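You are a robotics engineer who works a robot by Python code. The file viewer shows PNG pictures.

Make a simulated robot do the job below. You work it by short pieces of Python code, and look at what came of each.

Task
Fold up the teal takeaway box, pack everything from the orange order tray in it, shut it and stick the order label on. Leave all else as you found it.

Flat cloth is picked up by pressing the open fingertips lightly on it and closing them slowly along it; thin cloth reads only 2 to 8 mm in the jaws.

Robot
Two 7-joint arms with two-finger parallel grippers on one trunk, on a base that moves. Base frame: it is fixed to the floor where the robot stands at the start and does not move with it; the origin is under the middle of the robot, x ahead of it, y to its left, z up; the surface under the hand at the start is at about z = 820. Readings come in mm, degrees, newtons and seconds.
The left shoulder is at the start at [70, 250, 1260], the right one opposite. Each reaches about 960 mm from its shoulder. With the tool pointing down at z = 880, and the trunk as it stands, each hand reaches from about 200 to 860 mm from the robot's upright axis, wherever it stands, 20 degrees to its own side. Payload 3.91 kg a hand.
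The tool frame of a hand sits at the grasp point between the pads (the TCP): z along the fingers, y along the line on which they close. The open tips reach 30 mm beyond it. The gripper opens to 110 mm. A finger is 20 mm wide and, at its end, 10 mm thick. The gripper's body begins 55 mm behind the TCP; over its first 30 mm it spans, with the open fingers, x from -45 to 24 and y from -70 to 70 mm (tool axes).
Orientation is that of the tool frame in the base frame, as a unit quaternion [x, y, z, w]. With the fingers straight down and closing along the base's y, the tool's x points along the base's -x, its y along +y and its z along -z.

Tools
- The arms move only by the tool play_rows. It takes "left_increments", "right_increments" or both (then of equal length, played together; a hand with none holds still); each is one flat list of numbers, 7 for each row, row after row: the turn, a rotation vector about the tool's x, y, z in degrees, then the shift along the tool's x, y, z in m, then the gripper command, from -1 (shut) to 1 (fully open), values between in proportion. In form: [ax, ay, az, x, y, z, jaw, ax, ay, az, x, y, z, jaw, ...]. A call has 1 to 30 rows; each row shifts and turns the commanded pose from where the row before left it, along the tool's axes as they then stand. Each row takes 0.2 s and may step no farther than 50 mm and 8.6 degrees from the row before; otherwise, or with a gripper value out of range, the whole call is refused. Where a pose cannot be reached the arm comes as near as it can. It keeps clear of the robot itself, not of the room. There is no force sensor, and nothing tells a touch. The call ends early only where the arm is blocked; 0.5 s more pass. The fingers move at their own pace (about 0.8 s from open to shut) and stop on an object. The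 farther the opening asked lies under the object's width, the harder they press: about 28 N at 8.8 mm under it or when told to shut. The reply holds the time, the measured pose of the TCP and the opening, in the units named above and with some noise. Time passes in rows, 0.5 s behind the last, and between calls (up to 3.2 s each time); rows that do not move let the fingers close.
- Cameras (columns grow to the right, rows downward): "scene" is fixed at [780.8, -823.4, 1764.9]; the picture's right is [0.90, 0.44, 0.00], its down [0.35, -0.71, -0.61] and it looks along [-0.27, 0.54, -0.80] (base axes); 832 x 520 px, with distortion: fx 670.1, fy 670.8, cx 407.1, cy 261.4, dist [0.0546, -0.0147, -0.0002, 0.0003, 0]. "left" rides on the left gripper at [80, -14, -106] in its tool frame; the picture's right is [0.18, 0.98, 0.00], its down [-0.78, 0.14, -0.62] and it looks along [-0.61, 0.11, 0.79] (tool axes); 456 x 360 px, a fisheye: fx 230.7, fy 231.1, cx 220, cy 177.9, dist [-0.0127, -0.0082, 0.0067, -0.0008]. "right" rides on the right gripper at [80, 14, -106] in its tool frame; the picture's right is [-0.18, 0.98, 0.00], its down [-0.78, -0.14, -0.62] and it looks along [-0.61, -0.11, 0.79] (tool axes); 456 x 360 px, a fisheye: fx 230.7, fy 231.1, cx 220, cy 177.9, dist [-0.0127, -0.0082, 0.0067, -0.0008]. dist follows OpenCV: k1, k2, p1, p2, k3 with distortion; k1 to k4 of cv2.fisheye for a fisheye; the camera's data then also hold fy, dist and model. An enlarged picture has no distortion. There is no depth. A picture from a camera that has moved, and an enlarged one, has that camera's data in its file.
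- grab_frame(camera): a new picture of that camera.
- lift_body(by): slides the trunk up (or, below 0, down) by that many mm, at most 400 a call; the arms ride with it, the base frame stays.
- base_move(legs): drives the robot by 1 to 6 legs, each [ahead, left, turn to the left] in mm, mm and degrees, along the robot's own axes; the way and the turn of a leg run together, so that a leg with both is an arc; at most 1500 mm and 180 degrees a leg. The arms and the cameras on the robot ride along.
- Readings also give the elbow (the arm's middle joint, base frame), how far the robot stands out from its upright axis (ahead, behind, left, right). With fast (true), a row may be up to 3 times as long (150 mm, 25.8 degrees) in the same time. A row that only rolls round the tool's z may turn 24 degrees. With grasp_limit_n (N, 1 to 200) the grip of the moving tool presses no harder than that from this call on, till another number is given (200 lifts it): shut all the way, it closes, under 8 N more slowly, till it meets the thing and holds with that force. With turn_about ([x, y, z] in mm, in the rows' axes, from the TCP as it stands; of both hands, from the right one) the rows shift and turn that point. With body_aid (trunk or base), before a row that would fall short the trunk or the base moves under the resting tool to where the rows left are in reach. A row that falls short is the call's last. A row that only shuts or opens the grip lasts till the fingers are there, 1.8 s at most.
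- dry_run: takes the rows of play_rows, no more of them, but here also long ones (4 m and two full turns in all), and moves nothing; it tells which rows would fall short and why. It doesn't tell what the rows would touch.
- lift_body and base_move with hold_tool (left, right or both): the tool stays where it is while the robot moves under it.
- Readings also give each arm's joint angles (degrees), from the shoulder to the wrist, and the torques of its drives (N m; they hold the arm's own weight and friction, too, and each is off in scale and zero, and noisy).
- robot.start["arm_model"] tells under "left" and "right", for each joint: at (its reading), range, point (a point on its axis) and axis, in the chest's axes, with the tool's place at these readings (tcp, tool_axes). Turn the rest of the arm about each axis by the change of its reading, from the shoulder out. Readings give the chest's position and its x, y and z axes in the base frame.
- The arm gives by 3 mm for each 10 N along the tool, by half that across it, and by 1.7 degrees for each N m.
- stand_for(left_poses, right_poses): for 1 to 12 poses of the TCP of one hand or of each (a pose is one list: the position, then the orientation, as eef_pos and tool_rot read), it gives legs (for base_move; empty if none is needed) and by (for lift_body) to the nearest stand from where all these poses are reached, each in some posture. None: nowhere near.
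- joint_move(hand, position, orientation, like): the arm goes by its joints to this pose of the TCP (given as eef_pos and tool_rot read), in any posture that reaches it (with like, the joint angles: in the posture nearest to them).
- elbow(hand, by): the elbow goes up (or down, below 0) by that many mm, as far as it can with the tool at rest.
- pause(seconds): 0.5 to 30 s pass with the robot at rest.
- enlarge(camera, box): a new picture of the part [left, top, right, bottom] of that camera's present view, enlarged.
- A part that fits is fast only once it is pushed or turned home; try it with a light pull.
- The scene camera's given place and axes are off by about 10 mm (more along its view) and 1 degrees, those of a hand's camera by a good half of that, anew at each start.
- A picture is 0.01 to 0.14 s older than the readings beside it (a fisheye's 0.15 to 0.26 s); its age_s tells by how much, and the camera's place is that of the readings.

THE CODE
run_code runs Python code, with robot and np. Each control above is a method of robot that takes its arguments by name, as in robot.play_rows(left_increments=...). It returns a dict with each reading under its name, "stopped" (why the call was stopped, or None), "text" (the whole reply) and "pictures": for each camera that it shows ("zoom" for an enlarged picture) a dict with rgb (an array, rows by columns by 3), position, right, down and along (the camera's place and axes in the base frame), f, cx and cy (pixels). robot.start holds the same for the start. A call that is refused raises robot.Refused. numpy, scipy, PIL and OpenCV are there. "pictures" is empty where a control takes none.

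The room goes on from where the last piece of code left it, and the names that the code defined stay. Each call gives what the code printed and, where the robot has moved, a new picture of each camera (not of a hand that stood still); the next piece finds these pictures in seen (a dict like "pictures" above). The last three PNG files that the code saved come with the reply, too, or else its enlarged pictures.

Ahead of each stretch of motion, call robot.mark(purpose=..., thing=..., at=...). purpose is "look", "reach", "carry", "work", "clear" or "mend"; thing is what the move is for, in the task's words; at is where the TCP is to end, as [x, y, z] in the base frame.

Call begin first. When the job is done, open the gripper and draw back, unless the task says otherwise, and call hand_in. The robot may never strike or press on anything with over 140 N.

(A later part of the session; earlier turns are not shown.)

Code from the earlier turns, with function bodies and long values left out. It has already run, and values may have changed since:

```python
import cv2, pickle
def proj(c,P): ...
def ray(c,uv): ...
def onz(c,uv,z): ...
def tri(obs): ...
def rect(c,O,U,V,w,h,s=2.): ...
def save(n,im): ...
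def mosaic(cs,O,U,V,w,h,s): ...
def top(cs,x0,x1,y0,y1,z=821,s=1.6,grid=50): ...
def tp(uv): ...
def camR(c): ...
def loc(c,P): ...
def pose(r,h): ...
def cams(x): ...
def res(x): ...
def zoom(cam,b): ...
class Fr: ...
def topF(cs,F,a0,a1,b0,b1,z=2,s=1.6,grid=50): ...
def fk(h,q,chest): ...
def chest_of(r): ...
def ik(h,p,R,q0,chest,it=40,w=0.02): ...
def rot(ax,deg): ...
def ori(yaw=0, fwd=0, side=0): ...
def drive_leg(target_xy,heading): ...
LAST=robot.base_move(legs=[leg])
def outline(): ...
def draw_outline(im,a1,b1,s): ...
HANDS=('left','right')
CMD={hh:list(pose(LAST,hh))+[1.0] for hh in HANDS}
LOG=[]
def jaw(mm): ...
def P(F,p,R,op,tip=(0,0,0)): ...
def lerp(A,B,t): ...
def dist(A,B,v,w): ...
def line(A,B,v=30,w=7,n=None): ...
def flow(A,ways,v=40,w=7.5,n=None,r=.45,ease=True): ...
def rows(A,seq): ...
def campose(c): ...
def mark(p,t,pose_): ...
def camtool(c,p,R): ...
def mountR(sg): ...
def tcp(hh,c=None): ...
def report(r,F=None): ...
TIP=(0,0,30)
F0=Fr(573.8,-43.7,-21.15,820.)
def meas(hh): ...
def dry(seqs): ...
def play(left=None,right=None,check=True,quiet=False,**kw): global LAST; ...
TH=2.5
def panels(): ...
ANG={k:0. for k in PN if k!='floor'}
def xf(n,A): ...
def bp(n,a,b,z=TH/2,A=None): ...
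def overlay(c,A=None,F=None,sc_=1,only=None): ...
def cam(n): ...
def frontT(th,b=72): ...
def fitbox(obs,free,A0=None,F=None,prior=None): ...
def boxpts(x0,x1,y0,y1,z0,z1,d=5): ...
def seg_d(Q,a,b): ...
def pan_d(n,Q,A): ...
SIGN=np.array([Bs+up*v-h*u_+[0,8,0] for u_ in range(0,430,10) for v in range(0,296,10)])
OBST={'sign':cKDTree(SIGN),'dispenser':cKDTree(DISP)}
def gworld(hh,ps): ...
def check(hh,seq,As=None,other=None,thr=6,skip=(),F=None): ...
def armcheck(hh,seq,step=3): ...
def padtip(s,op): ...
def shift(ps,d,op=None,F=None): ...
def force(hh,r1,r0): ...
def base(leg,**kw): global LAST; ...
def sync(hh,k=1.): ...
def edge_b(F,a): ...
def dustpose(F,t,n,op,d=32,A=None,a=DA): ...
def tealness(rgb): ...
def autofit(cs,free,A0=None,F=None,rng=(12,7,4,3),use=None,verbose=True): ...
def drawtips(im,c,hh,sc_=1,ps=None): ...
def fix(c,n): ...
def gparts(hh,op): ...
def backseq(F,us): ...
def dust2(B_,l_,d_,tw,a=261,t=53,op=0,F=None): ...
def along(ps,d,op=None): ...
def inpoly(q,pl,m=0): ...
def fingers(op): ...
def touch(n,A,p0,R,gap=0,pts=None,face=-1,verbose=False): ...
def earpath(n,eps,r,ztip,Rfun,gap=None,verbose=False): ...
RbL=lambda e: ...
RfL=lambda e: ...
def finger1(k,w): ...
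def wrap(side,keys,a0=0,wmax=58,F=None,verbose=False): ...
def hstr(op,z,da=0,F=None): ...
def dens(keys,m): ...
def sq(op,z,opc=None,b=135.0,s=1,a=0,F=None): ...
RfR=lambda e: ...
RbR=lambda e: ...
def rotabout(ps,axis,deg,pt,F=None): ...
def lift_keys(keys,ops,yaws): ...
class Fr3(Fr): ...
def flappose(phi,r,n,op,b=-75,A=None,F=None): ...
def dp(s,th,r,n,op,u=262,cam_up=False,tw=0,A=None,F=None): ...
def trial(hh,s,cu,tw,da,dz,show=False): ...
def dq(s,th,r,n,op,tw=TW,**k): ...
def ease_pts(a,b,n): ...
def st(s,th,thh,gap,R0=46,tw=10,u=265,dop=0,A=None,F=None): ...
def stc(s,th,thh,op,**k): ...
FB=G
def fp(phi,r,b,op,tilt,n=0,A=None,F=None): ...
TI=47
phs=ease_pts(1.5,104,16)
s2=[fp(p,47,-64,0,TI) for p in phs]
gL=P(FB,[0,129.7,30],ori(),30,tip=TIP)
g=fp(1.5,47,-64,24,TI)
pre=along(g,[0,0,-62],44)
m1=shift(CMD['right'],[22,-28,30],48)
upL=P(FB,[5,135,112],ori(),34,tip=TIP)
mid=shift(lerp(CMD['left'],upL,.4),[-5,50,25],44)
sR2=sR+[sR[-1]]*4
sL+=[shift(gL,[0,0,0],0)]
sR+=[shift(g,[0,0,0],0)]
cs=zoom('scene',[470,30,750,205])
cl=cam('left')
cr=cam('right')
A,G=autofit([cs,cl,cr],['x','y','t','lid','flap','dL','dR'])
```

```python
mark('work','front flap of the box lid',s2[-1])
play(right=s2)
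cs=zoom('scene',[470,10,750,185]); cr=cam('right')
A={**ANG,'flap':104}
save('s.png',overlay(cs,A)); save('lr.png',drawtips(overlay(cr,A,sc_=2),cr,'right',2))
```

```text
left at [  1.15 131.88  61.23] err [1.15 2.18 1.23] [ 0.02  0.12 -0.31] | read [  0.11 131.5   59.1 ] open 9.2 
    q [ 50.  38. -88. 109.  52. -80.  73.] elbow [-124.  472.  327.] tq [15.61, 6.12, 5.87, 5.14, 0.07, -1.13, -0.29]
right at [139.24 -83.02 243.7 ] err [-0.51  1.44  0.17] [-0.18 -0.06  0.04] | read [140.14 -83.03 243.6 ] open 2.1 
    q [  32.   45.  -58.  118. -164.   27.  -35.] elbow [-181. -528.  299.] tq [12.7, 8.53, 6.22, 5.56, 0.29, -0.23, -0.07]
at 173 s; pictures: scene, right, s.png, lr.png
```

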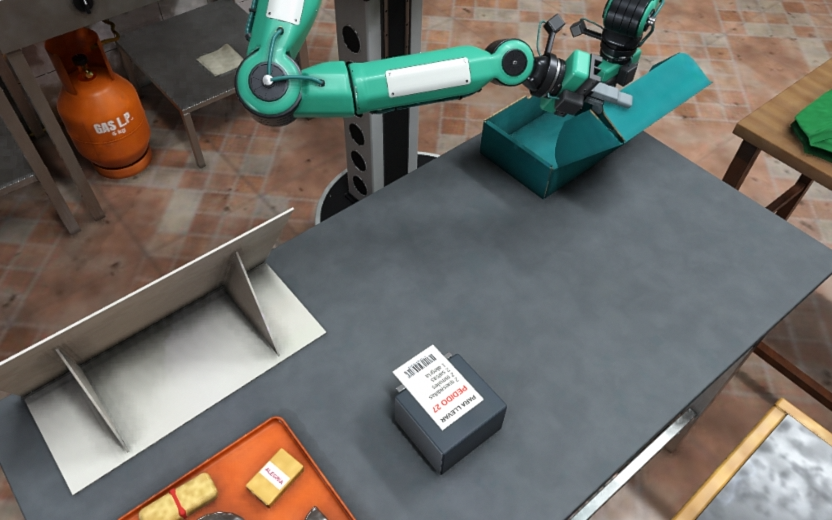

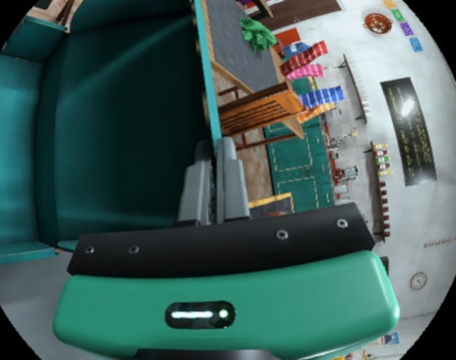

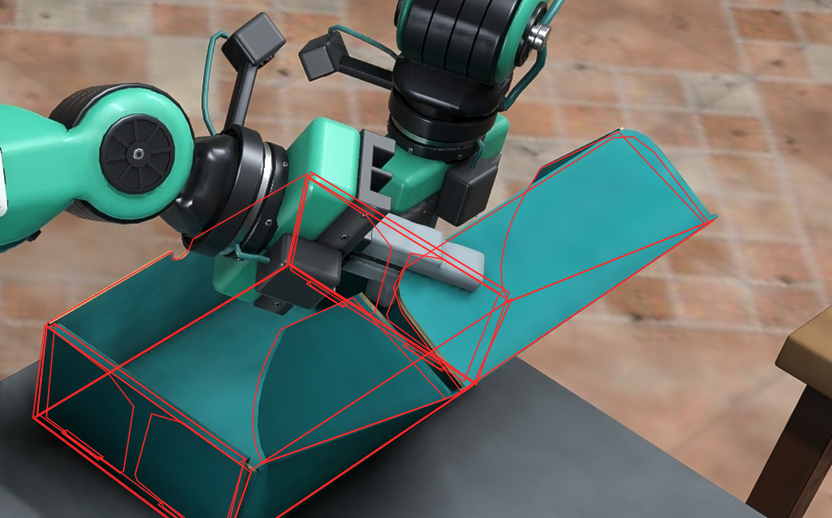

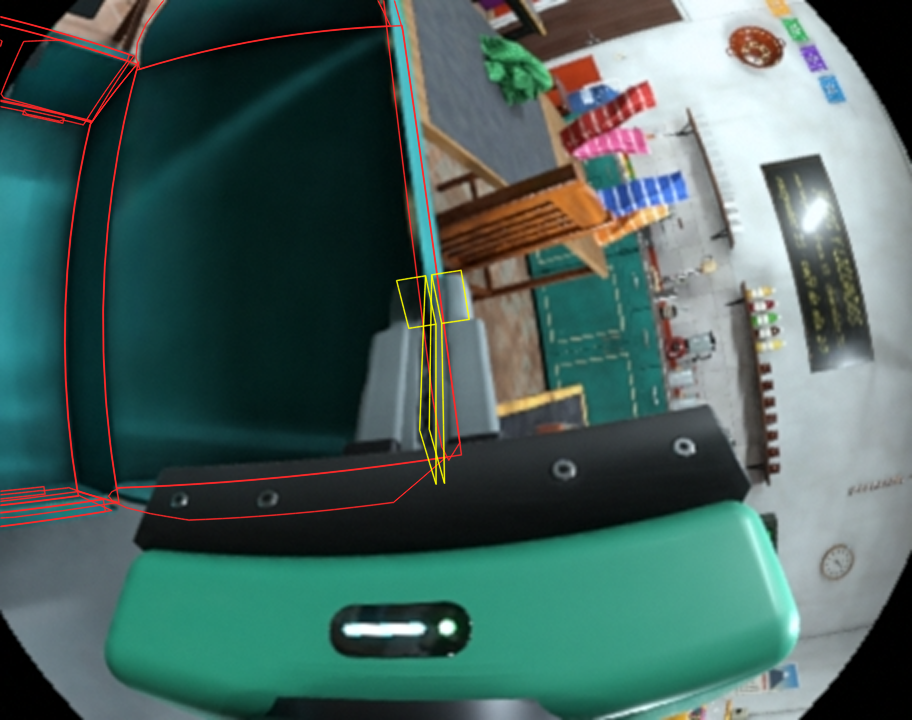

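```python
ANG['flap']=51.
seenb=[]
for c_,r_ in LOG:
    x,y,th=r_['robot x, y, heading']; k=(*np.round(F0.l([x,y,820])[:2],-1),round(th))
    if k not in seenb: seenb.append(k)
print(seenb); print(robot.start['text'][:1500])
def chest_at(a,b,hd,z):
    p=F0.w([a,b,0]); return np.array([p[0],p[1],z+820.]),rot('z',F0.ang+hd)
ITEMS0=dict(al=(98,-542),q1=(131,-642),q2=(212,-546),tr=(39,-661),tg=(212,-712),sg=(128,-702),sr=(277,-666))
def armd(pts,O):
    return min(seg_d(O,pts[3],pts[5]).min()-50,seg_d(O,pts[1],pts[3]).min()-58,np.linalg.norm(O-pts[3],axis=1).min()-78,np.linalg.norm(O-pts[5],axis=1).min()-62)
def evalstand(a,b,hd,z,bb=-60,fw=0,show=False):
    ch=chest_at(a,b,hd,z); q=np.array([60,45,-80,80,-125,80,-100.])
    ps=[P(F0,[130,-620,200],ori(),50,tip=TIP)]+[P(F0,[x,y,8],ori(0,fw if x>250 else 0),50,tip=TIP) for x,y in ITEMS0.values()]+[P(F0,[60,-350,130],ori(),50,tip=TIP)]+[P(F0,[x,bb+y,5],ori(),50,tip=TIP) for x,y in ((-40,-85),(50,-85),(50,85),(-40,85))]
    out=[]
    for p in ps:
        q,ep,er,pts=ik('right',p[0],p[1],q,ch,it=25,w=0.004); out.append((ep+5*er,q[3],abs(q[5]),armd(pts,SIGN)))
        if show: print(np.round(F0.l(p[0])),np.round(q),round(ep),np.round(F0.l(pts[3])),round(out[-1][3]))
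    o=np.array(out); return o[:,0].max(),o[:,1].min(),o[:,1].max(),o[:,2].max(),o[:,3].min()
res=[]
for a in (-565,-500):
  for b in (-200,-300,-400):
    for hd in (0,25,45):
      for z in (480,540,610):
        e=evalstand(a,b,hd,z)
        if e[0]<2 and e[4]>0: res.append((a,b,hd,z,*np.round(e[1:])))
for r_ in res: print([int(v) for v in r_])
```

```text
Traceback (most recent call last):
  File "code101", line 4, in <module>
    for c_,r_ in LOG:
        ^^^^^
ValueError: too many values to unpack (expected 2)
at 173 s; pictures: none, as the robot has not moved
```

```python
seenb=[]
for e_ in LOG:
    r_=e_[1] if isinstance(e_,tuple) else e_
    try: x,y,th=r_['robot x, y, heading']
    except Exception: continue
    k=(*[int(v) for v in np.round(F0.l([x,y,820])[:2],-1)],round(th))
    if k not in seenb: seenb.append(k)
print(seenb); print(robot.start['stands out'],robot.start['robot x, y, heading'])
def chest_at(a,b,hd,z):
    p=F0.w([a,b,0]); return np.array([p[0],p[1],z+820.]),rot('z',F0.ang+hd)
ITEMS0=dict(al=(98,-542),q1=(131,-642),q2=(212,-546),tr=(39,-661),tg=(212,-712),sg=(128,-702),sr=(277,-666))
def armd(pts,O):
    return min(seg_d(O,pts[3],pts[5]).min()-50,seg_d(O,pts[1],pts[3]).min()-58,np.linalg.norm(O-pts[3],axis=1).min()-78,np.linalg.norm(O-pts[5],axis=1).min()-62)
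def evalstand(a,b,hd,z,bb=-60,fw=0,show=False):
    ch=chest_at(a,b,hd,z); q=np.array([60,45,-80,80,-125,80,-100.])
    ps=[P(F0,[130,-620,200],ori(),50,tip=TIP)]+[P(F0,[x,y,8],ori(0,fw if x>250 else 0),50,tip=TIP) for x,y in ITEMS0.values()]+[P(F0,[60,-350,130],ori(),50,tip=TIP)]+[P(F0,[x,bb+y,5],ori(),50,tip=TIP) for x,y in ((-40,-85),(50,-85),(50,85),(-40,85))]
    out=[]
    for p in ps:
        q,ep,er,pts=ik('right',p[0],p[1],q,ch,it=25,w=0.004); out.append((ep+5*er,q[3],abs(q[5]),armd(pts,SIGN)))
        if show: print(np.round(F0.l(p[0])),np.round(q),round(ep),np.round(F0.l(pts[3])),round(out[-1][3]))
    o=np.array(out); return o[:,0].max(),o[:,1].min(),o[:,1].max(),o[:,2].max(),o[:,3].min()
res=[]
import time; t0=time.time()
for a in (-565,-500):
  for b in (-200,-300,-400):
    for hd in (0,25,45):
      for z in (480,540,610):
        e=evalstand(a,b,hd,z)
        if e[0]<2: res.append((a,b,hd,z,*np.round(e[1:])))
for r_ in res: print([int(v) for v in r_])
print(time.time()-t0)
```

```text
[(-560, 110, -21), (-560, 140, -21), (-520, 310, -22), (-520, 310, -21)]
[546.0, 290.0, 403.0, 707.0] [-1.7, 1.6, -0.2]
[-565, -400, 45, 480, 45, 113, 81, 2]
[-565, -400, 45, 540, 33, 109, 73, 28]
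[-500, -300, 25, 480, 56, 116, 87, 2]
[-500, -300, 25, 540, 47, 112, 80, 15]
[-500, -300, 45, 480, 70, 129, 83, 49]
[-500, -400, 45, 480, 58, 123, 85, 33]
[-500, -400, 45, 540, 49, 119, 77, 41]
[-500, -400, 45, 610, 32, 113, 66, 59]
11.958999395370483
at 173 s; pictures: none, as the robot has not moved
```

```python
for st_ in [(-565,-400,45,540),(-565,-330,45,520),(-565,-480,55,560),(-565,-250,20,500)]:
    print(st_); print(np.round(evalstand(*st_,fw=15,show=True)))
```

```text
(-565, -400, 45, 540)
[ 130. -620.  230.] [  50.  104.  -78.  106.  -88.   62. -133.] 0 [-105. -847.  594.] 236
[  98. -542.   38.] [  42.   82.  -88.   97. -105.   46. -115.] 0 [ -30. -773.  489.] 132
[ 131. -642.   38.] [  39.   88.  -90.   89.  -91.   39. -134.] 0 [ -46. -796.  515.] 153
[ 212. -546.   38.] [  45.   75.  -84.   74.  -91.   52. -136.] 0 [ -10. -735.  457.] 159
[  39. -661.   38.] [  32.   94.  -93.  103. -105.   31. -118.] 0 [ -64. -816.  548.] 94
[ 212. -712.   38.] [  37.   84.  -87.   67.  -71.   43. -160.] 0 [ -36. -782.  494.] 182
[ 128. -702.   38.] [  34.   91.  -90.   86.  -82.   34. -145.] 0 [ -56. -808.  532.] 154
[ 269. -666.   37.] [  38.   81.  -84.   68.  -90.   33. -144.] 0 [ -28. -768.  477.] 171
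[  60. -350.  160.] [  54.   70.  -77.  109. -108.   74.  -95.] 0 [   8. -701.  456.] 124
[ -40. -145.   35.] [  52.   36.  -82.   88. -121.   74.  -81.] 0 [  -1. -496.  336.] 29
[  50. -145.   35.] [  55.   36.  -81.   75. -115.   71.  -94.] 0 [   7. -491.  351.] 75
[50. 25. 35.] [  62.    7.  -80.   33. -111.   70. -108.] 0 [ -72. -299.  356.] 35
[-40.  25.  35.] [  59.   11.  -83.   53. -115.   73.  -91.] 0 [ -61. -326.  341.] 21
[  0.  33. 109.  74.  21.]
(-565, -330, 45, 520)
[ 130. -620.  230.] [  50.  111.  -81.  103.  -82.   60. -144.] 0 [-141. -795.  603.] 231
[  98. -542.   38.] [  44.   90.  -93.   98.  -99.   41. -123.] 0 [ -52. -734.  508.] 127
[ 131. -642.   38.] [  41.   94.  -96.   87.  -81.   36. -147.] 0 [ -64. -746.  525.] 148
[ 212. -546.   38.] [  46.   82.  -87.   75.  -85.   49. -143.] 0 [ -25. -697.  469.] 162
[  39. -661.   38.] [  33.  100.  -98.  101.  -93.   25. -134.] 0 [ -84. -762.  563.] 91
[ 212. -712.   38.] [  40.   88.  -94.   63.  -60.   43. -171.] 0 [ -46. -726.  494.] 175
[ 128. -702.   38.] [  36.   96.  -97.   83.  -69.   32. -161.] 0 [ -70. -752.  537.] 149
[ 269. -666.   37.] [  40.   85.  -90.   65.  -75.   30. -159.] 0 [ -39. -716.  481.] 170
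[  60. -350.  160.] [  54.   81.  -78.  114. -105.   71. -100.] 0 [ -18. -689.  477.] 124
[ -40. -145.   35.] [  51.   46.  -83.  100. -121.   74.  -79.] 0 [  12. -493.  340.] 36
[  50. -145.   35.] [  54.   47.  -82.   88. -114.   71.  -92.] 0 [  20. -491.  354.] 86
[50. 25. 35.] [  60.   23.  -81.   59. -112.   73.  -98.] 0 [ -15. -322.  337.] 42
[-40.  25.  35.] [  58.   23.  -84.   73. -116.   75.  -83.] 0 [ -17. -331.  327.] 33
[ 10.  59. 114.  75.  33.]
(-565, -480, 55, 560)
[ 130. -620.  230.] [  45.  109.  -82.  109.  -88.   53. -124.] 0 [ -54. -853.  642.] 236
[  98. -542.   38.] [  39.   84.  -90.   98. -106.   40. -104.] 0 [  22. -765.  514.] 145
[ 131. -642.   38.] [  34.   90.  -93.   91.  -91.   31. -123.] 0 [   9. -790.  545.] 176
[ 212. -546.   38.] [  41.   79.  -86.   76.  -88.   45. -129.] 0 [  32. -738.  489.] 208
[  39. -661.   38.] [  28.   94.  -97.  105. -115.   25.  -98.] 0 [   0. -803.  568.] 95
[ 212. -712.   38.] [  32.   88.  -92.   72.  -64.   33. -155.] 0 [  13. -783.  532.] 219
[ 128. -702.   38.] [  29.   93.  -94.   89.  -81.   25. -135.] 0 [   3. -800.  563.] 177
[ 269. -666.   37.] [  33.   85.  -88.   71.  -90.   25. -131.] 0 [  19. -770.  514.] 216
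[  60. -350.  160.] [  50.   73.  -76.  107. -108.   71.  -89.] 0 [  46. -697.  479.] 124
[ -40. -145.   35.] [  50.   37.  -80.   81. -119.   71.  -79.] 0 [   9. -489.  353.] 37
[  50. -145.   35.] [  53.   38.  -78.   69. -113.   69.  -93.] 0 [  16. -486.  366.] 86
[50. 25. 35.] [  62.    7.  -78.   21. -109.   67. -110.] 14 [ -95. -297.  377.] 54
[-40.  25.  35.] [  59.   10.  -81.   39. -112.   69.  -94.] 0 [ -84. -316.  363.] 38
[ 16.  21. 109.  71.  37.]
(-565, -250, 20, 500)
[ 130. -620.  230.] [  65.   78.  -72.   89.  -95.   83. -149.] 0 [-196. -791.  464.] 155
[  98. -542.   38.] [  52.   66.  -81.   86. -104.   64. -138.] 0 [-160. -748.  395.] 51
[ 131. -642.   38.] [  52.   69.  -80.   74.  -96.   62. -155.] 0 [-172. -761.  405.] 60
[ 212. -546.   38.] [  58.   53.  -79.   58.  -99.   68. -155.] 0 [-106. -674.  370.] 44
[  39. -661.   38.] [  45.   80.  -81.   91.  -99.   55. -147.] 0 [-225. -807.  443.] 36
[ 212. -712.   38.] [  55.   58.  -76.   43.  -90.   66. -171.] 0 [-127. -706.  377.] 52
[ 128. -702.   38.] [  49.   72.  -78.   69.  -92.   60. -163.] 0 [-186. -774.  411.] 59
[ 269. -666.   37.] [  55.   55.  -74.   45.  -96.   52. -171.] 0 [-119. -691.  367.] 42
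[  60. -350.  160.] [  64.   55.  -79.  102. -106.   83. -113.] 0 [-100. -681.  398.] 73
[ -40. -145.   35.] [  57.   26.  -87.   92. -120.   80.  -93.] 0 [ -74. -506.  302.] -14
[  50. -145.   35.] [  60.   24.  -85.   77. -115.   77. -105.] 0 [ -63. -485.  318.] 4
[50. 25. 35.] [  63.   -3.  -85.   44. -113.   75. -111.] 0 [ -96. -300.  325.] 3
[-40.  25.  35.] [  61.    2.  -88.   64. -116.   78.  -95.] 0 [ -91. -332.  309.] -17
[ 33.  43. 102.  83. -17.]
at 173 s; pictures: none, as the robot has not moved
```

```python
cs=cam('scene')
for n,uv in dict(leg1=(202,164),leg2=(311,117),gas=(122,168),stove1=(76,231),stove2=(98,218),baseL=(315,215),baseR=(437,155)).items():
    print(n,F0.l(onz(cs,uv,0 if 'base' not in n else 200)))
for z in (400,500,600):
    print(z,[np.round(F0.l(onz(cs,uv,z))[:2]) for uv in ((185,108),(296,58),(113,33),(235,2))])
im=cs['rgb'].copy()
def drawF(im,c,pts,col=(255,255,0),F=None,closed=True):
    F=F or F0; uv=proj(c,F.w(np.array(pts,float))); cv2.polylines(im,[(uv*16).astype(np.int32)],closed,col,1,cv2.LINE_AA,4)
ph=np.radians(np.arange(0,360,10))
x,y,th=LAST['robot x, y, heading']; b0=F0.l([x,y,820])
for z in (-820,-600):
    drawF(im,cs,np.c_[b0[0]+290*np.cos(ph),b0[1]+290*np.sin(ph),np.full(36,z)],(0,255,255))
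drawF(im,cs,np.c_[-565+290*np.cos(ph),-340+290*np.sin(ph),np.full(36,-820)])
save('s.png',cv2.resize(im,None,fx=1.6,fy=1.6))
save('st.png',np.hstack([robot.start['pictures'][k]['rgb'] for k in ('left','right')]))
save('st2.png',robot.start['pictures']['scene']['rgb'])
```

```text
leg1 [-1412.36    67.88  -820.  ]
leg2 [-1361.46   541.07  -820.  ]
gas [-1586.51  -163.39  -820.  ]
stove1 [-1404.87  -427.88  -820.  ]
stove2 [-1411.96  -345.27  -820.  ]
baseL [-764.98  125.45 -620.  ]
baseR [-708.99  605.03 -620.  ]
400 [array([-1235.,     2.]), array([-1221.,   421.]), array([-1748.,    30.]), array([-1646.,   460.])]
500 [array([-1109.,   -46.]), array([-1096.,   342.]), array([-1584.,   -20.]), array([-1489.,   378.])]
600 [array([-982.,  -93.]), array([-971.,  264.]), array([-1420.,   -69.]), array([-1333.,   297.])]
at 173 s; pictures: s.png, st.png, st2.png
```

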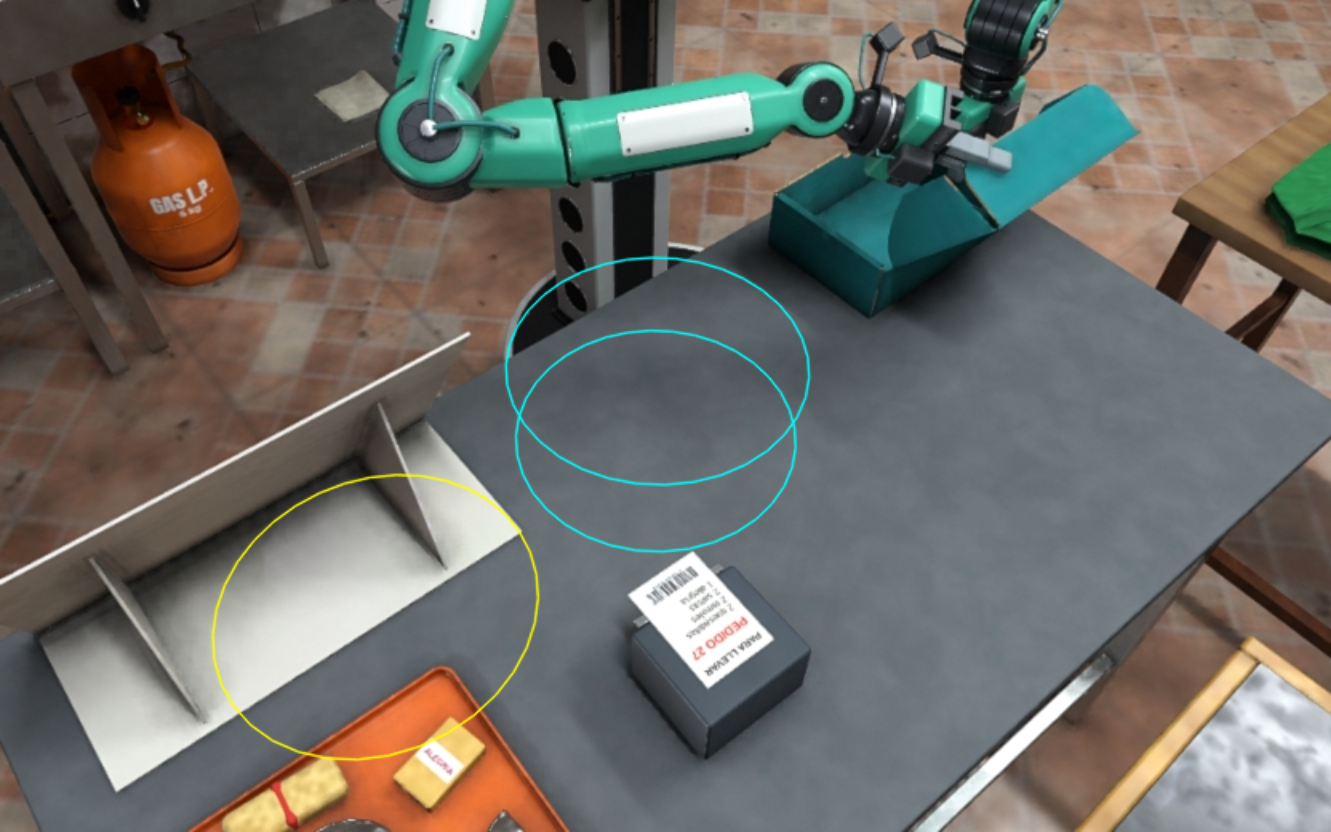

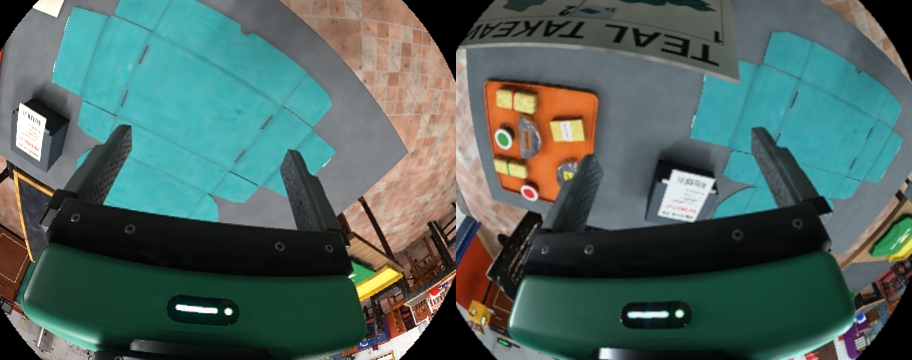

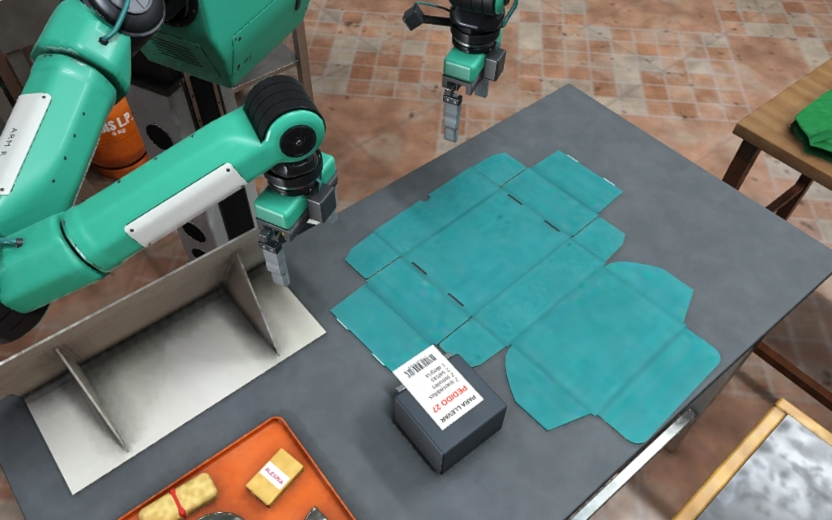

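```python
cs=zoom('scene',[470,10,750,185]); cl=cam('left')
A,G=autofit([cs,cl],['x','y','t'],A0={'flap':104},use=['F','oR','B','oL','sL','eFL'])
FB=G
def Fbase():
    x,y,th=LAST['robot x, y, heading']; return Fr(x,y,th,820.)
def Fstand(a,b,hd): return Fr(*F0.w([a,b,0])[:2],F0.ang+hd,820.)
def transfer(ps,Fa,Fb_):
    "pose fixed to frame Fa, taken along to frame Fb_"
    return [Fb_.w(Fa.l(ps[0])),Fb_.R@Fa.R.T@ps[1],ps[2]]
SC=Fstand(-560,-130,0); SP=Fstand(-565,-340,45); FT=Fstand(10,-60,0)
parkR=transfer(P(F0,[120,-600,320],ori(-15),70,tip=TIP),SP,Fbase())
print(F0.l(parkR[0]))
back=[fp(p,47,-64,o,TI) for p,o in ((101,0),(94,0),(86,0),(78,6),(70,18),(62,30),(56,36))]
out=along(fp(52,47,-64,40,TI),[0,0,-62])
mid=shift(lerp(out,parkR,.45),[0,0,25])
sR=back+flow(back[-1],[out,mid,parkR],v=48,w=8,r=.4)
liftL=shift(CMD['left'],[0,0,16]); tgtL=shift(transfer(transfer(CMD['left'],FB,FT),SC,Fbase()),[0,0,16])
fl=flow(CMD['left'],[shift(CMD['left'],[0,0,22]),tgtL],v=22,w=3)
sL=[CMD['left']]*(len(sR)-len(fl)-2)+fl
print(len(sR),len(sL),F0.l(tgtL[0]))
check('right',sR[7:],thr=10,As={'flap':51})
print(dry({'left':sL,'right':sR})); armcheck('right',sR,3)
```

```text
{'x': 1.2, 'y': 1.3, 't': 0.3} n 132 med 0.46
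[-222.06 -362.01  350.  ]
24 22 [ 50.66 503.45  76.  ]
   right clear
True
     ([34, 46, -60, 117, -158, 28, -37], 0, 218)
     ([53, 47, -70, 113, -124, 37, -39], 0, 206)
     ([62, 43, -72, 102, -94, 50, -45], 0, 217)
     ([65, 52, -69, 106, -83, 58, -49], 0, 240)
     ([66, 69, -67, 114, -77, 68, -61], 0, 285)
     ([66, 85, -66, 117, -74, 77, -76], 0, 314)
     ([64, 99, -67, 117, -75, 81, -96], 0, 306)
     ([62, 111, -71, 112, -80, 79, -117], 0, 311)
     ([62, 114, -73, 109, -82, 78, -124], 0, 318)
at 173 s; pictures: scene, 582_zoom.png
```

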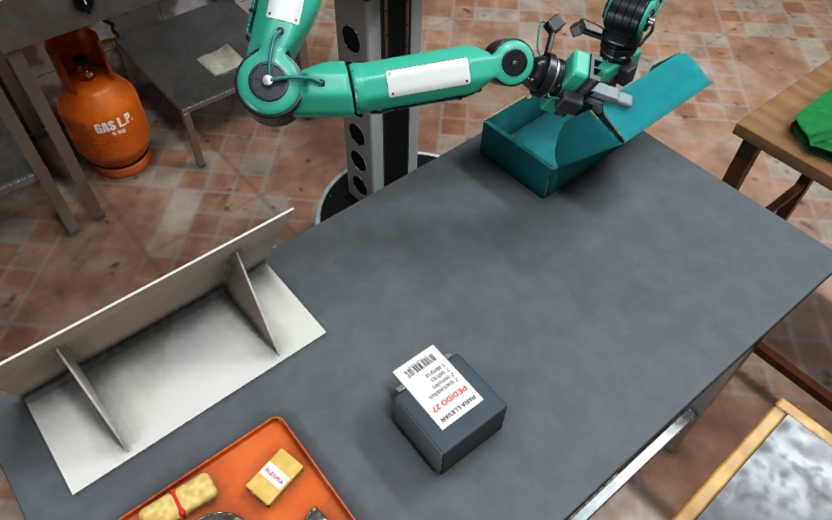

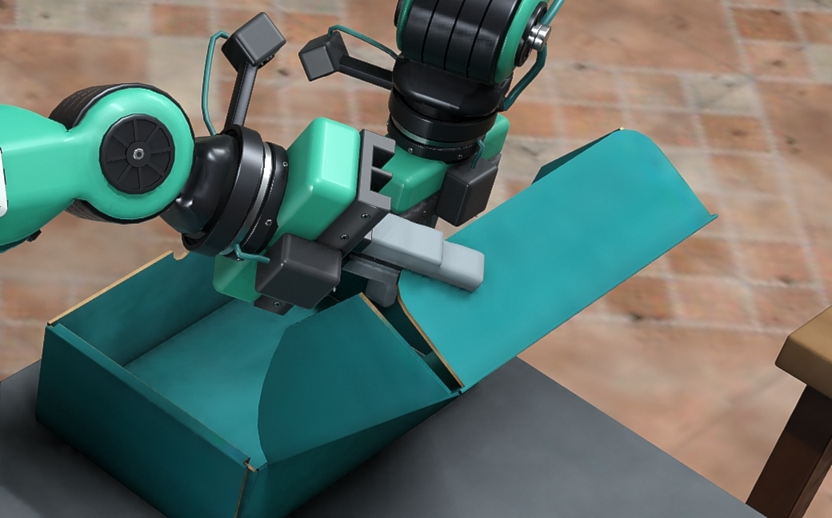

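```python
mark('clear','front flap of the box lid',sR[-1])
play(right=sR)
cs=zoom('scene',[470,10,750,185]); cl=cam('left'); cr=cam('right')
A,G=autofit([cs,cl],['x','y','t','lid','flap','dL','dR'],A0={'flap':51})
save('s.png',overlay(cs,A,G)); save('r.png',cv2.resize(cr['rgb'],None,fx=2,fy=2))
```

```text
left at [  0.43 128.39  59.64] err [ 0.97 -0.04 -0.36] [-0.14  0.07 -0.16] | read [ -0.83 130.16  59.3 ] open 9.2 
    q [ 50.  38. -88. 109.  52. -80.  73.] elbow [-123.  470.  327.] tq [16.27, 3.67, 6.62, 5.42, 0.02, -0.71, -0.39]
right at [-108.66 -673.08  349.6 ] err [ 0.78  0.16 -0.4 ] [-0.02  0.29  0.08] | read [-107.86 -672.57  347.9 ] open 69.9 
    q [  56.  116.  -69.  110.  -80.   75. -124.] elbow [-467. -634.  634.] tq [0.77, 13.4, 9.28, -1.45, 0.2, -0.1, -0.1]
{'x': 0.1, 'y': -0.1, 't': 0.1, 'lid': -35.2, 'flap': 51.0, 'dL': 89.8, 'dR': 88.5} n 297 med 0.32
at 179 s; pictures: scene, right, s.png, r.png
```

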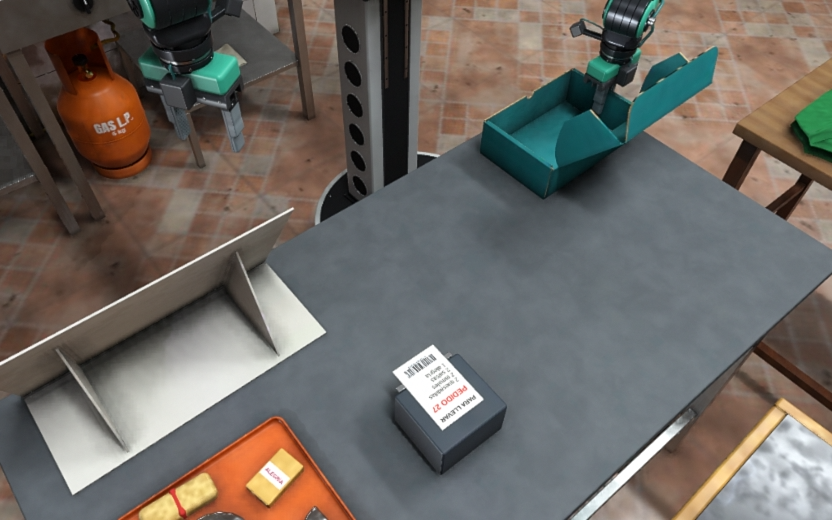

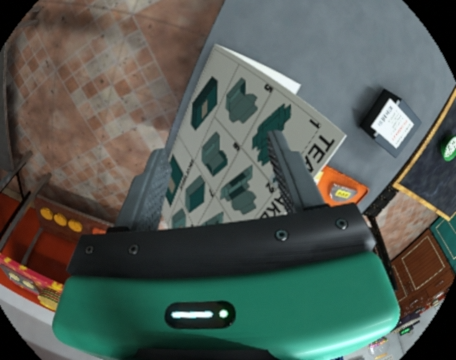

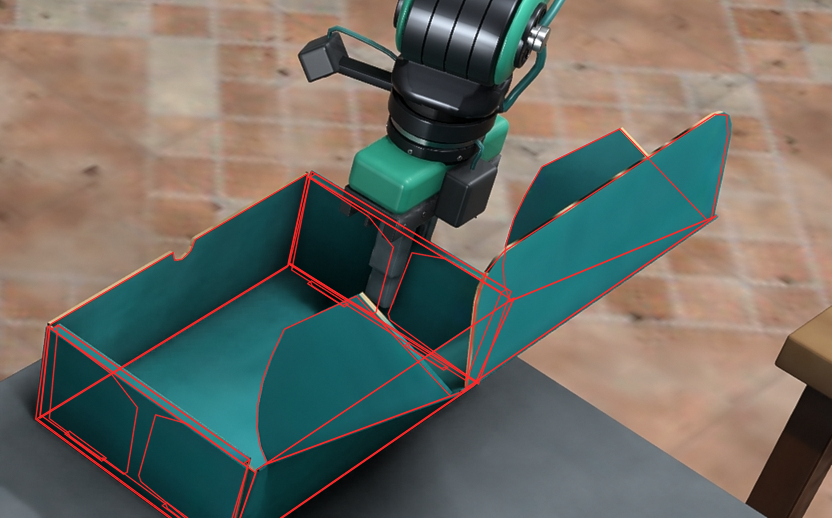

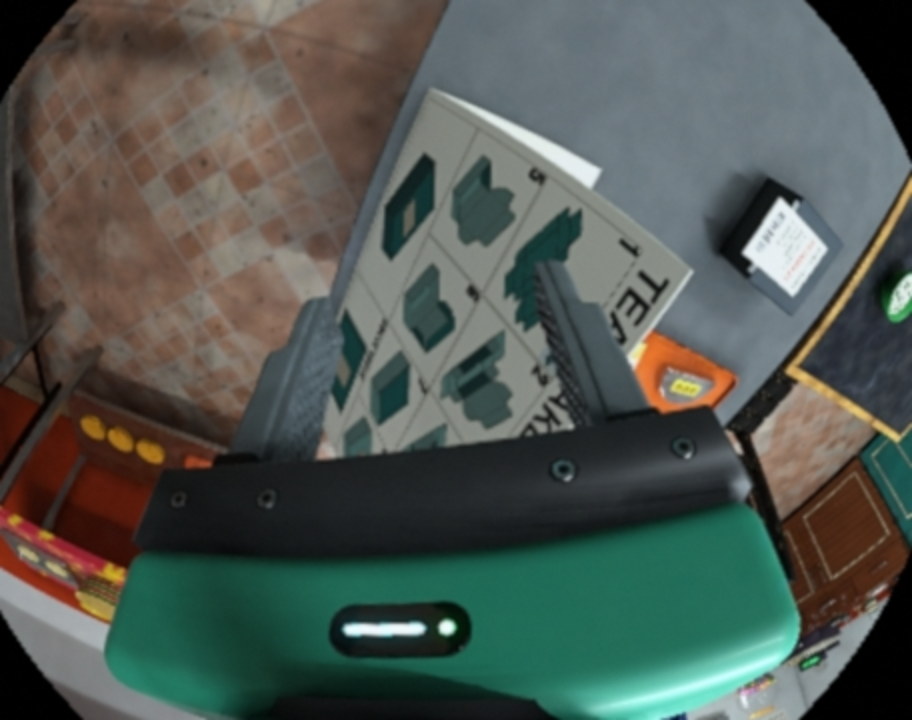

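```python
FB=G; ANG.update(A)
for n,uv in dict(cartleg1=(27,155),cartleg2=(47,178),cartleg3=(105,222)).items(): print(n,F0.l(onz(cr,uv,0)))
z1=zoom('right',[150,35,300,230]); save('z1.png',np.rot90(z1['rgb'],2).copy())
z2=zoom('right',[350,80,430,165]); save('z2.png',z2['rgb']); ZLAB_R=z2
print(z1['rgb'].shape,z2['rgb'].shape)
```

```text
cartleg1 [-1533.96 -1527.42  -820.  ]
cartleg2 [-1324.59 -1715.02  -820.  ]
cartleg3 [ -729.37 -2048.21  -820.  ]
(456, 456, 3) (456, 456, 3)
at 179 s; pictures: z1.png, z2.png
```

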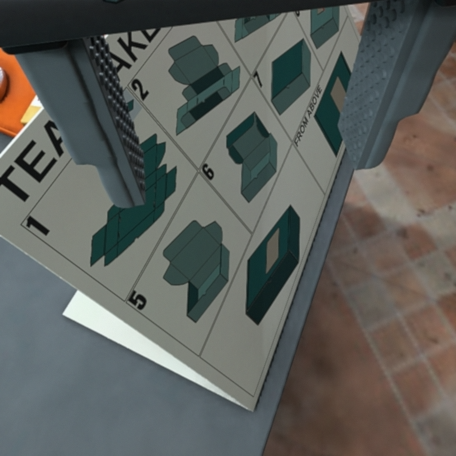

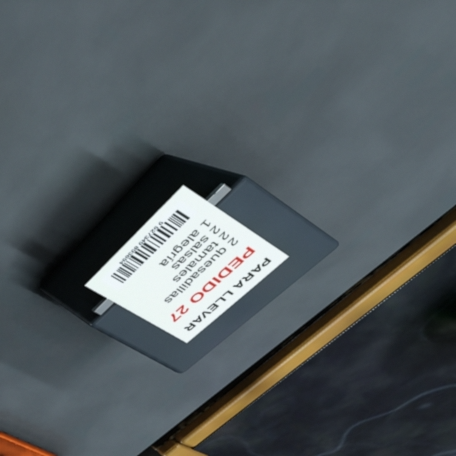

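```python
relL=[FB.l(CMD['left'][0]),FB.R.T@CMD['left'][1]]
endL=transfer(CMD['left'],FB,FT)
tgtL=shift(transfer(endL,SC,Fbase()),[0,0,18])
fl=flow(CMD['left'],[shift(CMD['left'],[0,0,24]),tgtL],v=24,w=3)
mark('carry','teal takeaway box',endL)
play(left=fl)
cs=zoom('scene',[510,30,790,205]); save('s.png',cs['rgb'])
```

```text
left at [137.07 199.    75.39] err [ 1.17 -1.42 -2.61] [-0.45  0.23 -0.11] | read [136.88 202.23  75.6 ] open 9.2 
    q [ 56.  38. -83.  90.  63. -77.  54.] elbow [-99. 477. 359.] tq [20.96, 5.0, 7.87, 4.04, 0.1, -0.42, -0.38]
right at [-110.41 -672.37  349.17] err [ 0.74  0.5  -0.83] [-0.02  0.31  0.07] | read [-109.6  -671.89  347.4 ] open 69.9 
    q [  55.  116.  -70.  110.  -80.   75. -124.] elbow [-471. -635.  637.] tq [1.0, 13.21, 9.08, -1.56, 0.21, -0.17, -0.15]
at 183 s; pictures: scene, left, s.png
```

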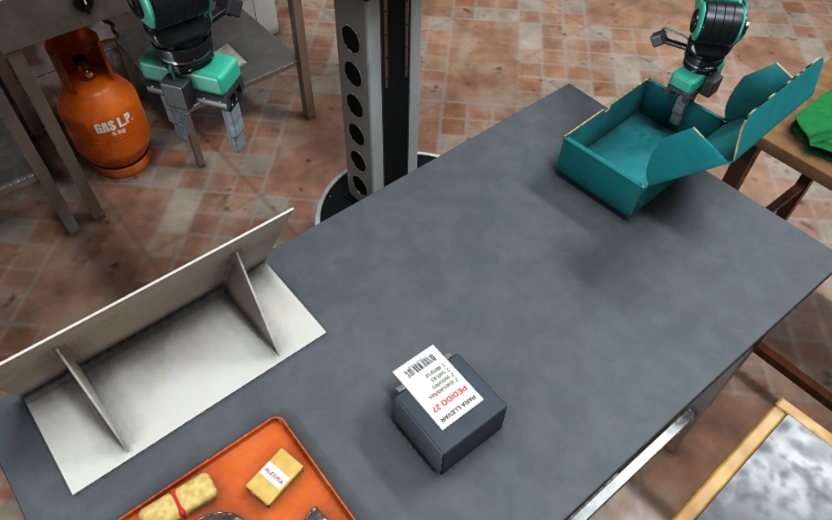

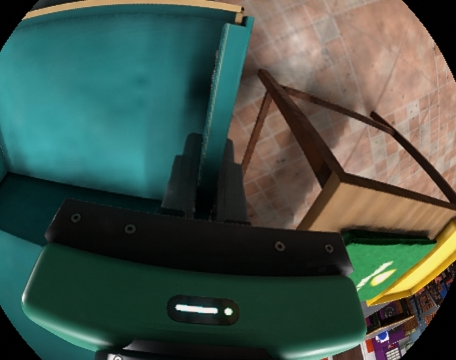

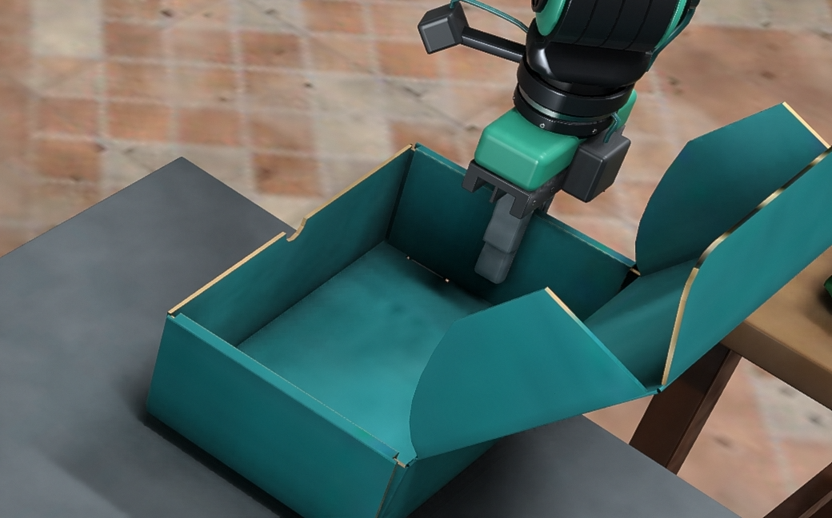

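```python
p,R=meas('left'); RB=R@relL[1].T; ang=np.degrees(np.arctan2(RB[1,0],RB[0,0])); o=p-RB@(relL[0]+[1,0,0])
G=Fr(o[0],o[1],ang,o[2]); print(o,ang,F0.l(o))
cs=zoom('scene',[540,60,740,230]); save('s.png',overlay(cs,ANG,G,only=['floor','F','B','oR','oL','dR','lid']))
```

```text
[756.77 288.39 834.36] -21.277119152056756 [ 50.82 375.74  14.36]
at 183 s; pictures: s.png
```

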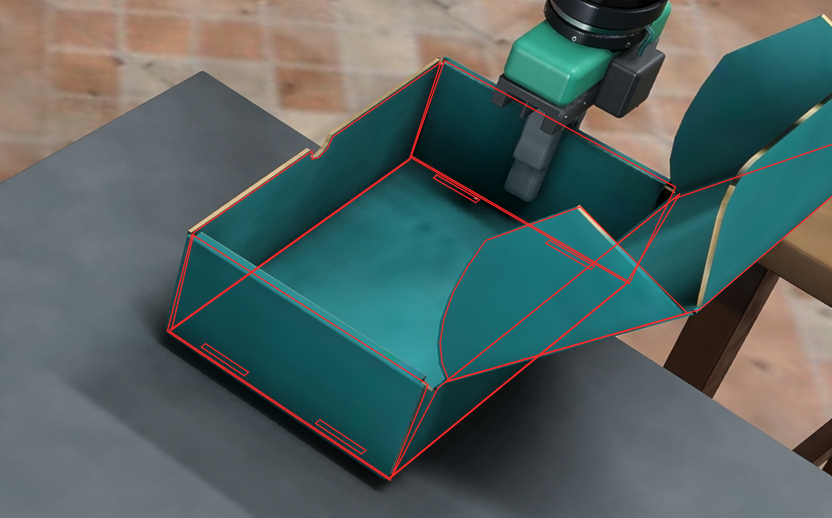

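```python
leg=drive_leg(SC.o[:2],SC.ang); print(leg)
mark('carry','teal takeaway box',endL)
base(leg)
for hh in HANDS: 
    p,R=meas(hh); print(hh,F0.l(p),F0.l(CMD[hh][0]))
p,R=meas('left'); RB=R@relL[1].T; ang=np.degrees(np.arctan2(RB[1,0],RB[0,0])); o=p-RB@(relL[0]+[1,0,0])
G=Fr(o[0],o[1],ang,o[2]); print(o,ang,F0.l(o))
cs=cam('scene'); cr=cam('right'); CR_C=cr
save('s.png',overlay(cs,ANG,G,sc_=1.5)); save('r.png',cv2.resize(cr['rgb'],None,fx=2,fy=2))
```

```text
[-39.38564689728874, -437.60299738998776, 0.25]
None [2.3, 41.1, -21.7] [5.7, 41.0, 1361.5] [-797.0, 143.0]
left [11.21 70.86 74.42] [ 7.9  65.94 78.  ]
right [-266.29 -792.77  350.79] [-269.51 -798.19  350.  ]
[ 562.02 -100.5   833.49] -21.534344666886586 [  9.51 -57.22  13.49]
at 185 s; pictures: scene, right, left, s.png, r.png
```

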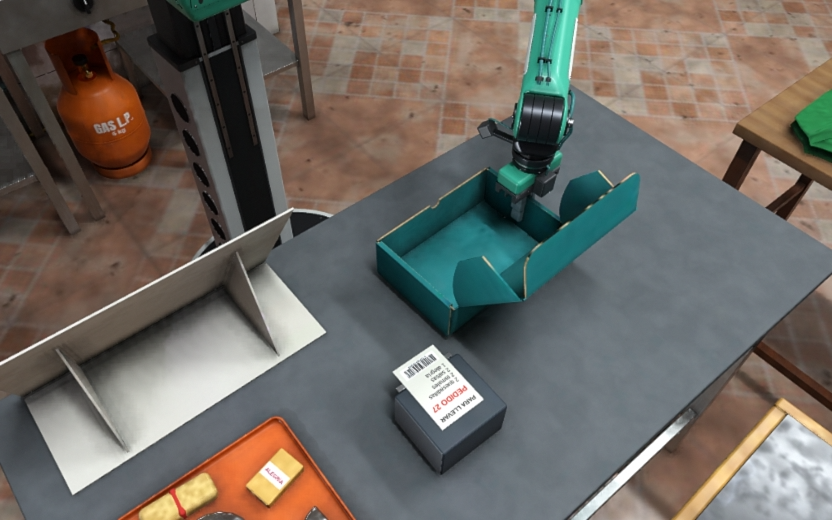

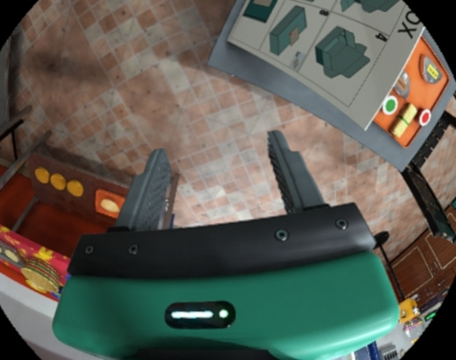

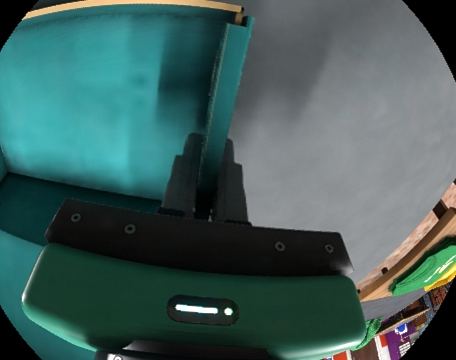

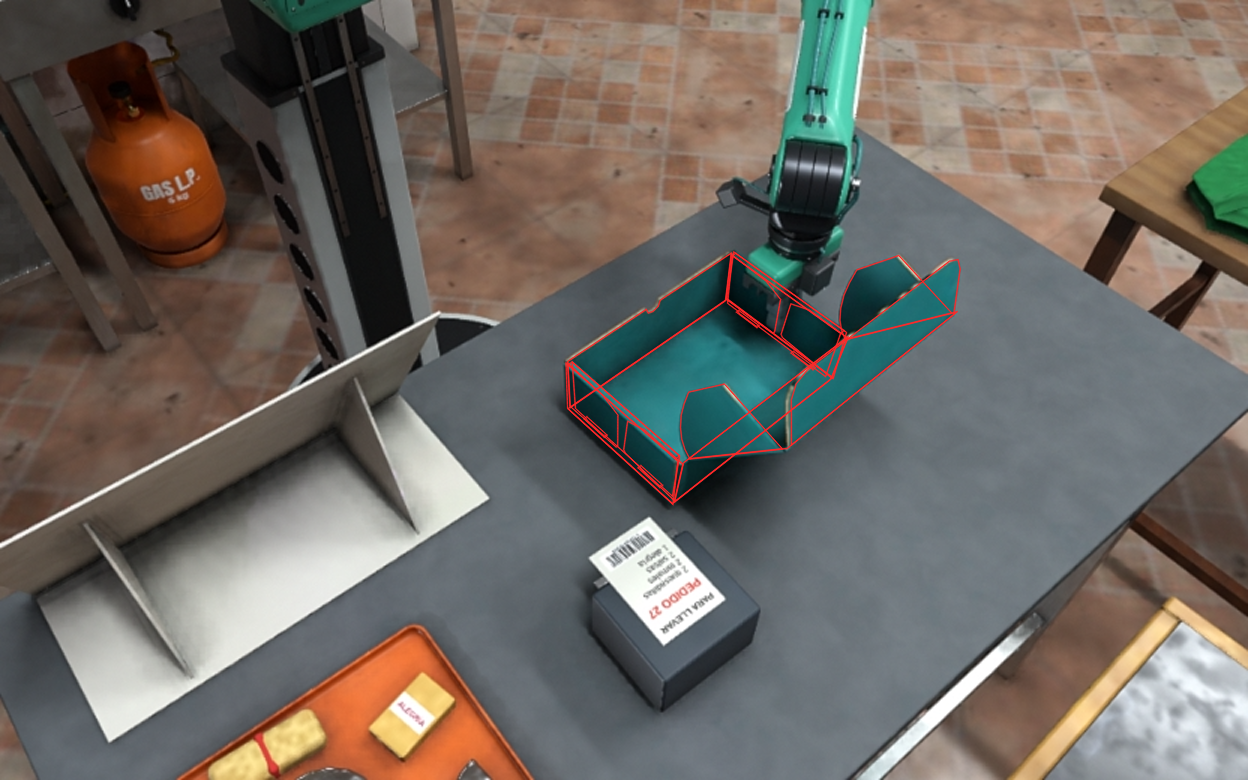

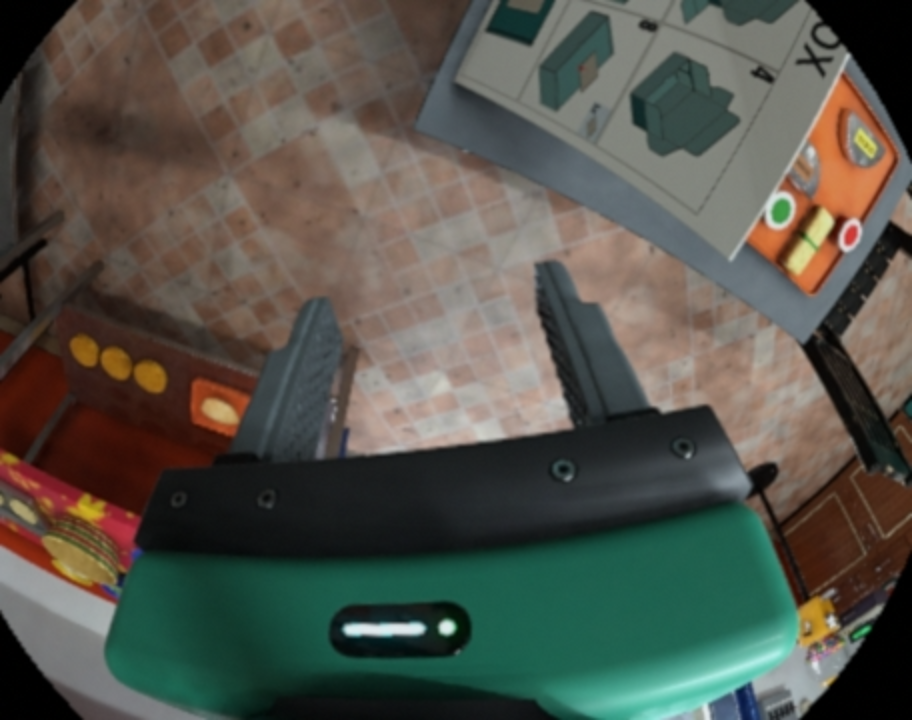

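```python
ZT1=zoom('right',[365,25,456,155]); save('z1.png',cv2.resize(ZT1['rgb'],None,fx=1.8,fy=1.8,interpolation=cv2.INTER_CUBIC))
z2=zoom('right',[225,0,335,85]); save('z2.png',cv2.resize(np.rot90(z2['rgb'],1).copy(),None,fx=1.8,fy=1.8,interpolation=cv2.INTER_CUBIC))
sync('left'); sync('right'); CMD['left'][0]=CMD['left'][0]+[0,0,2.5]
```

```text
at 185 s; pictures: z1.png, z2.png
```

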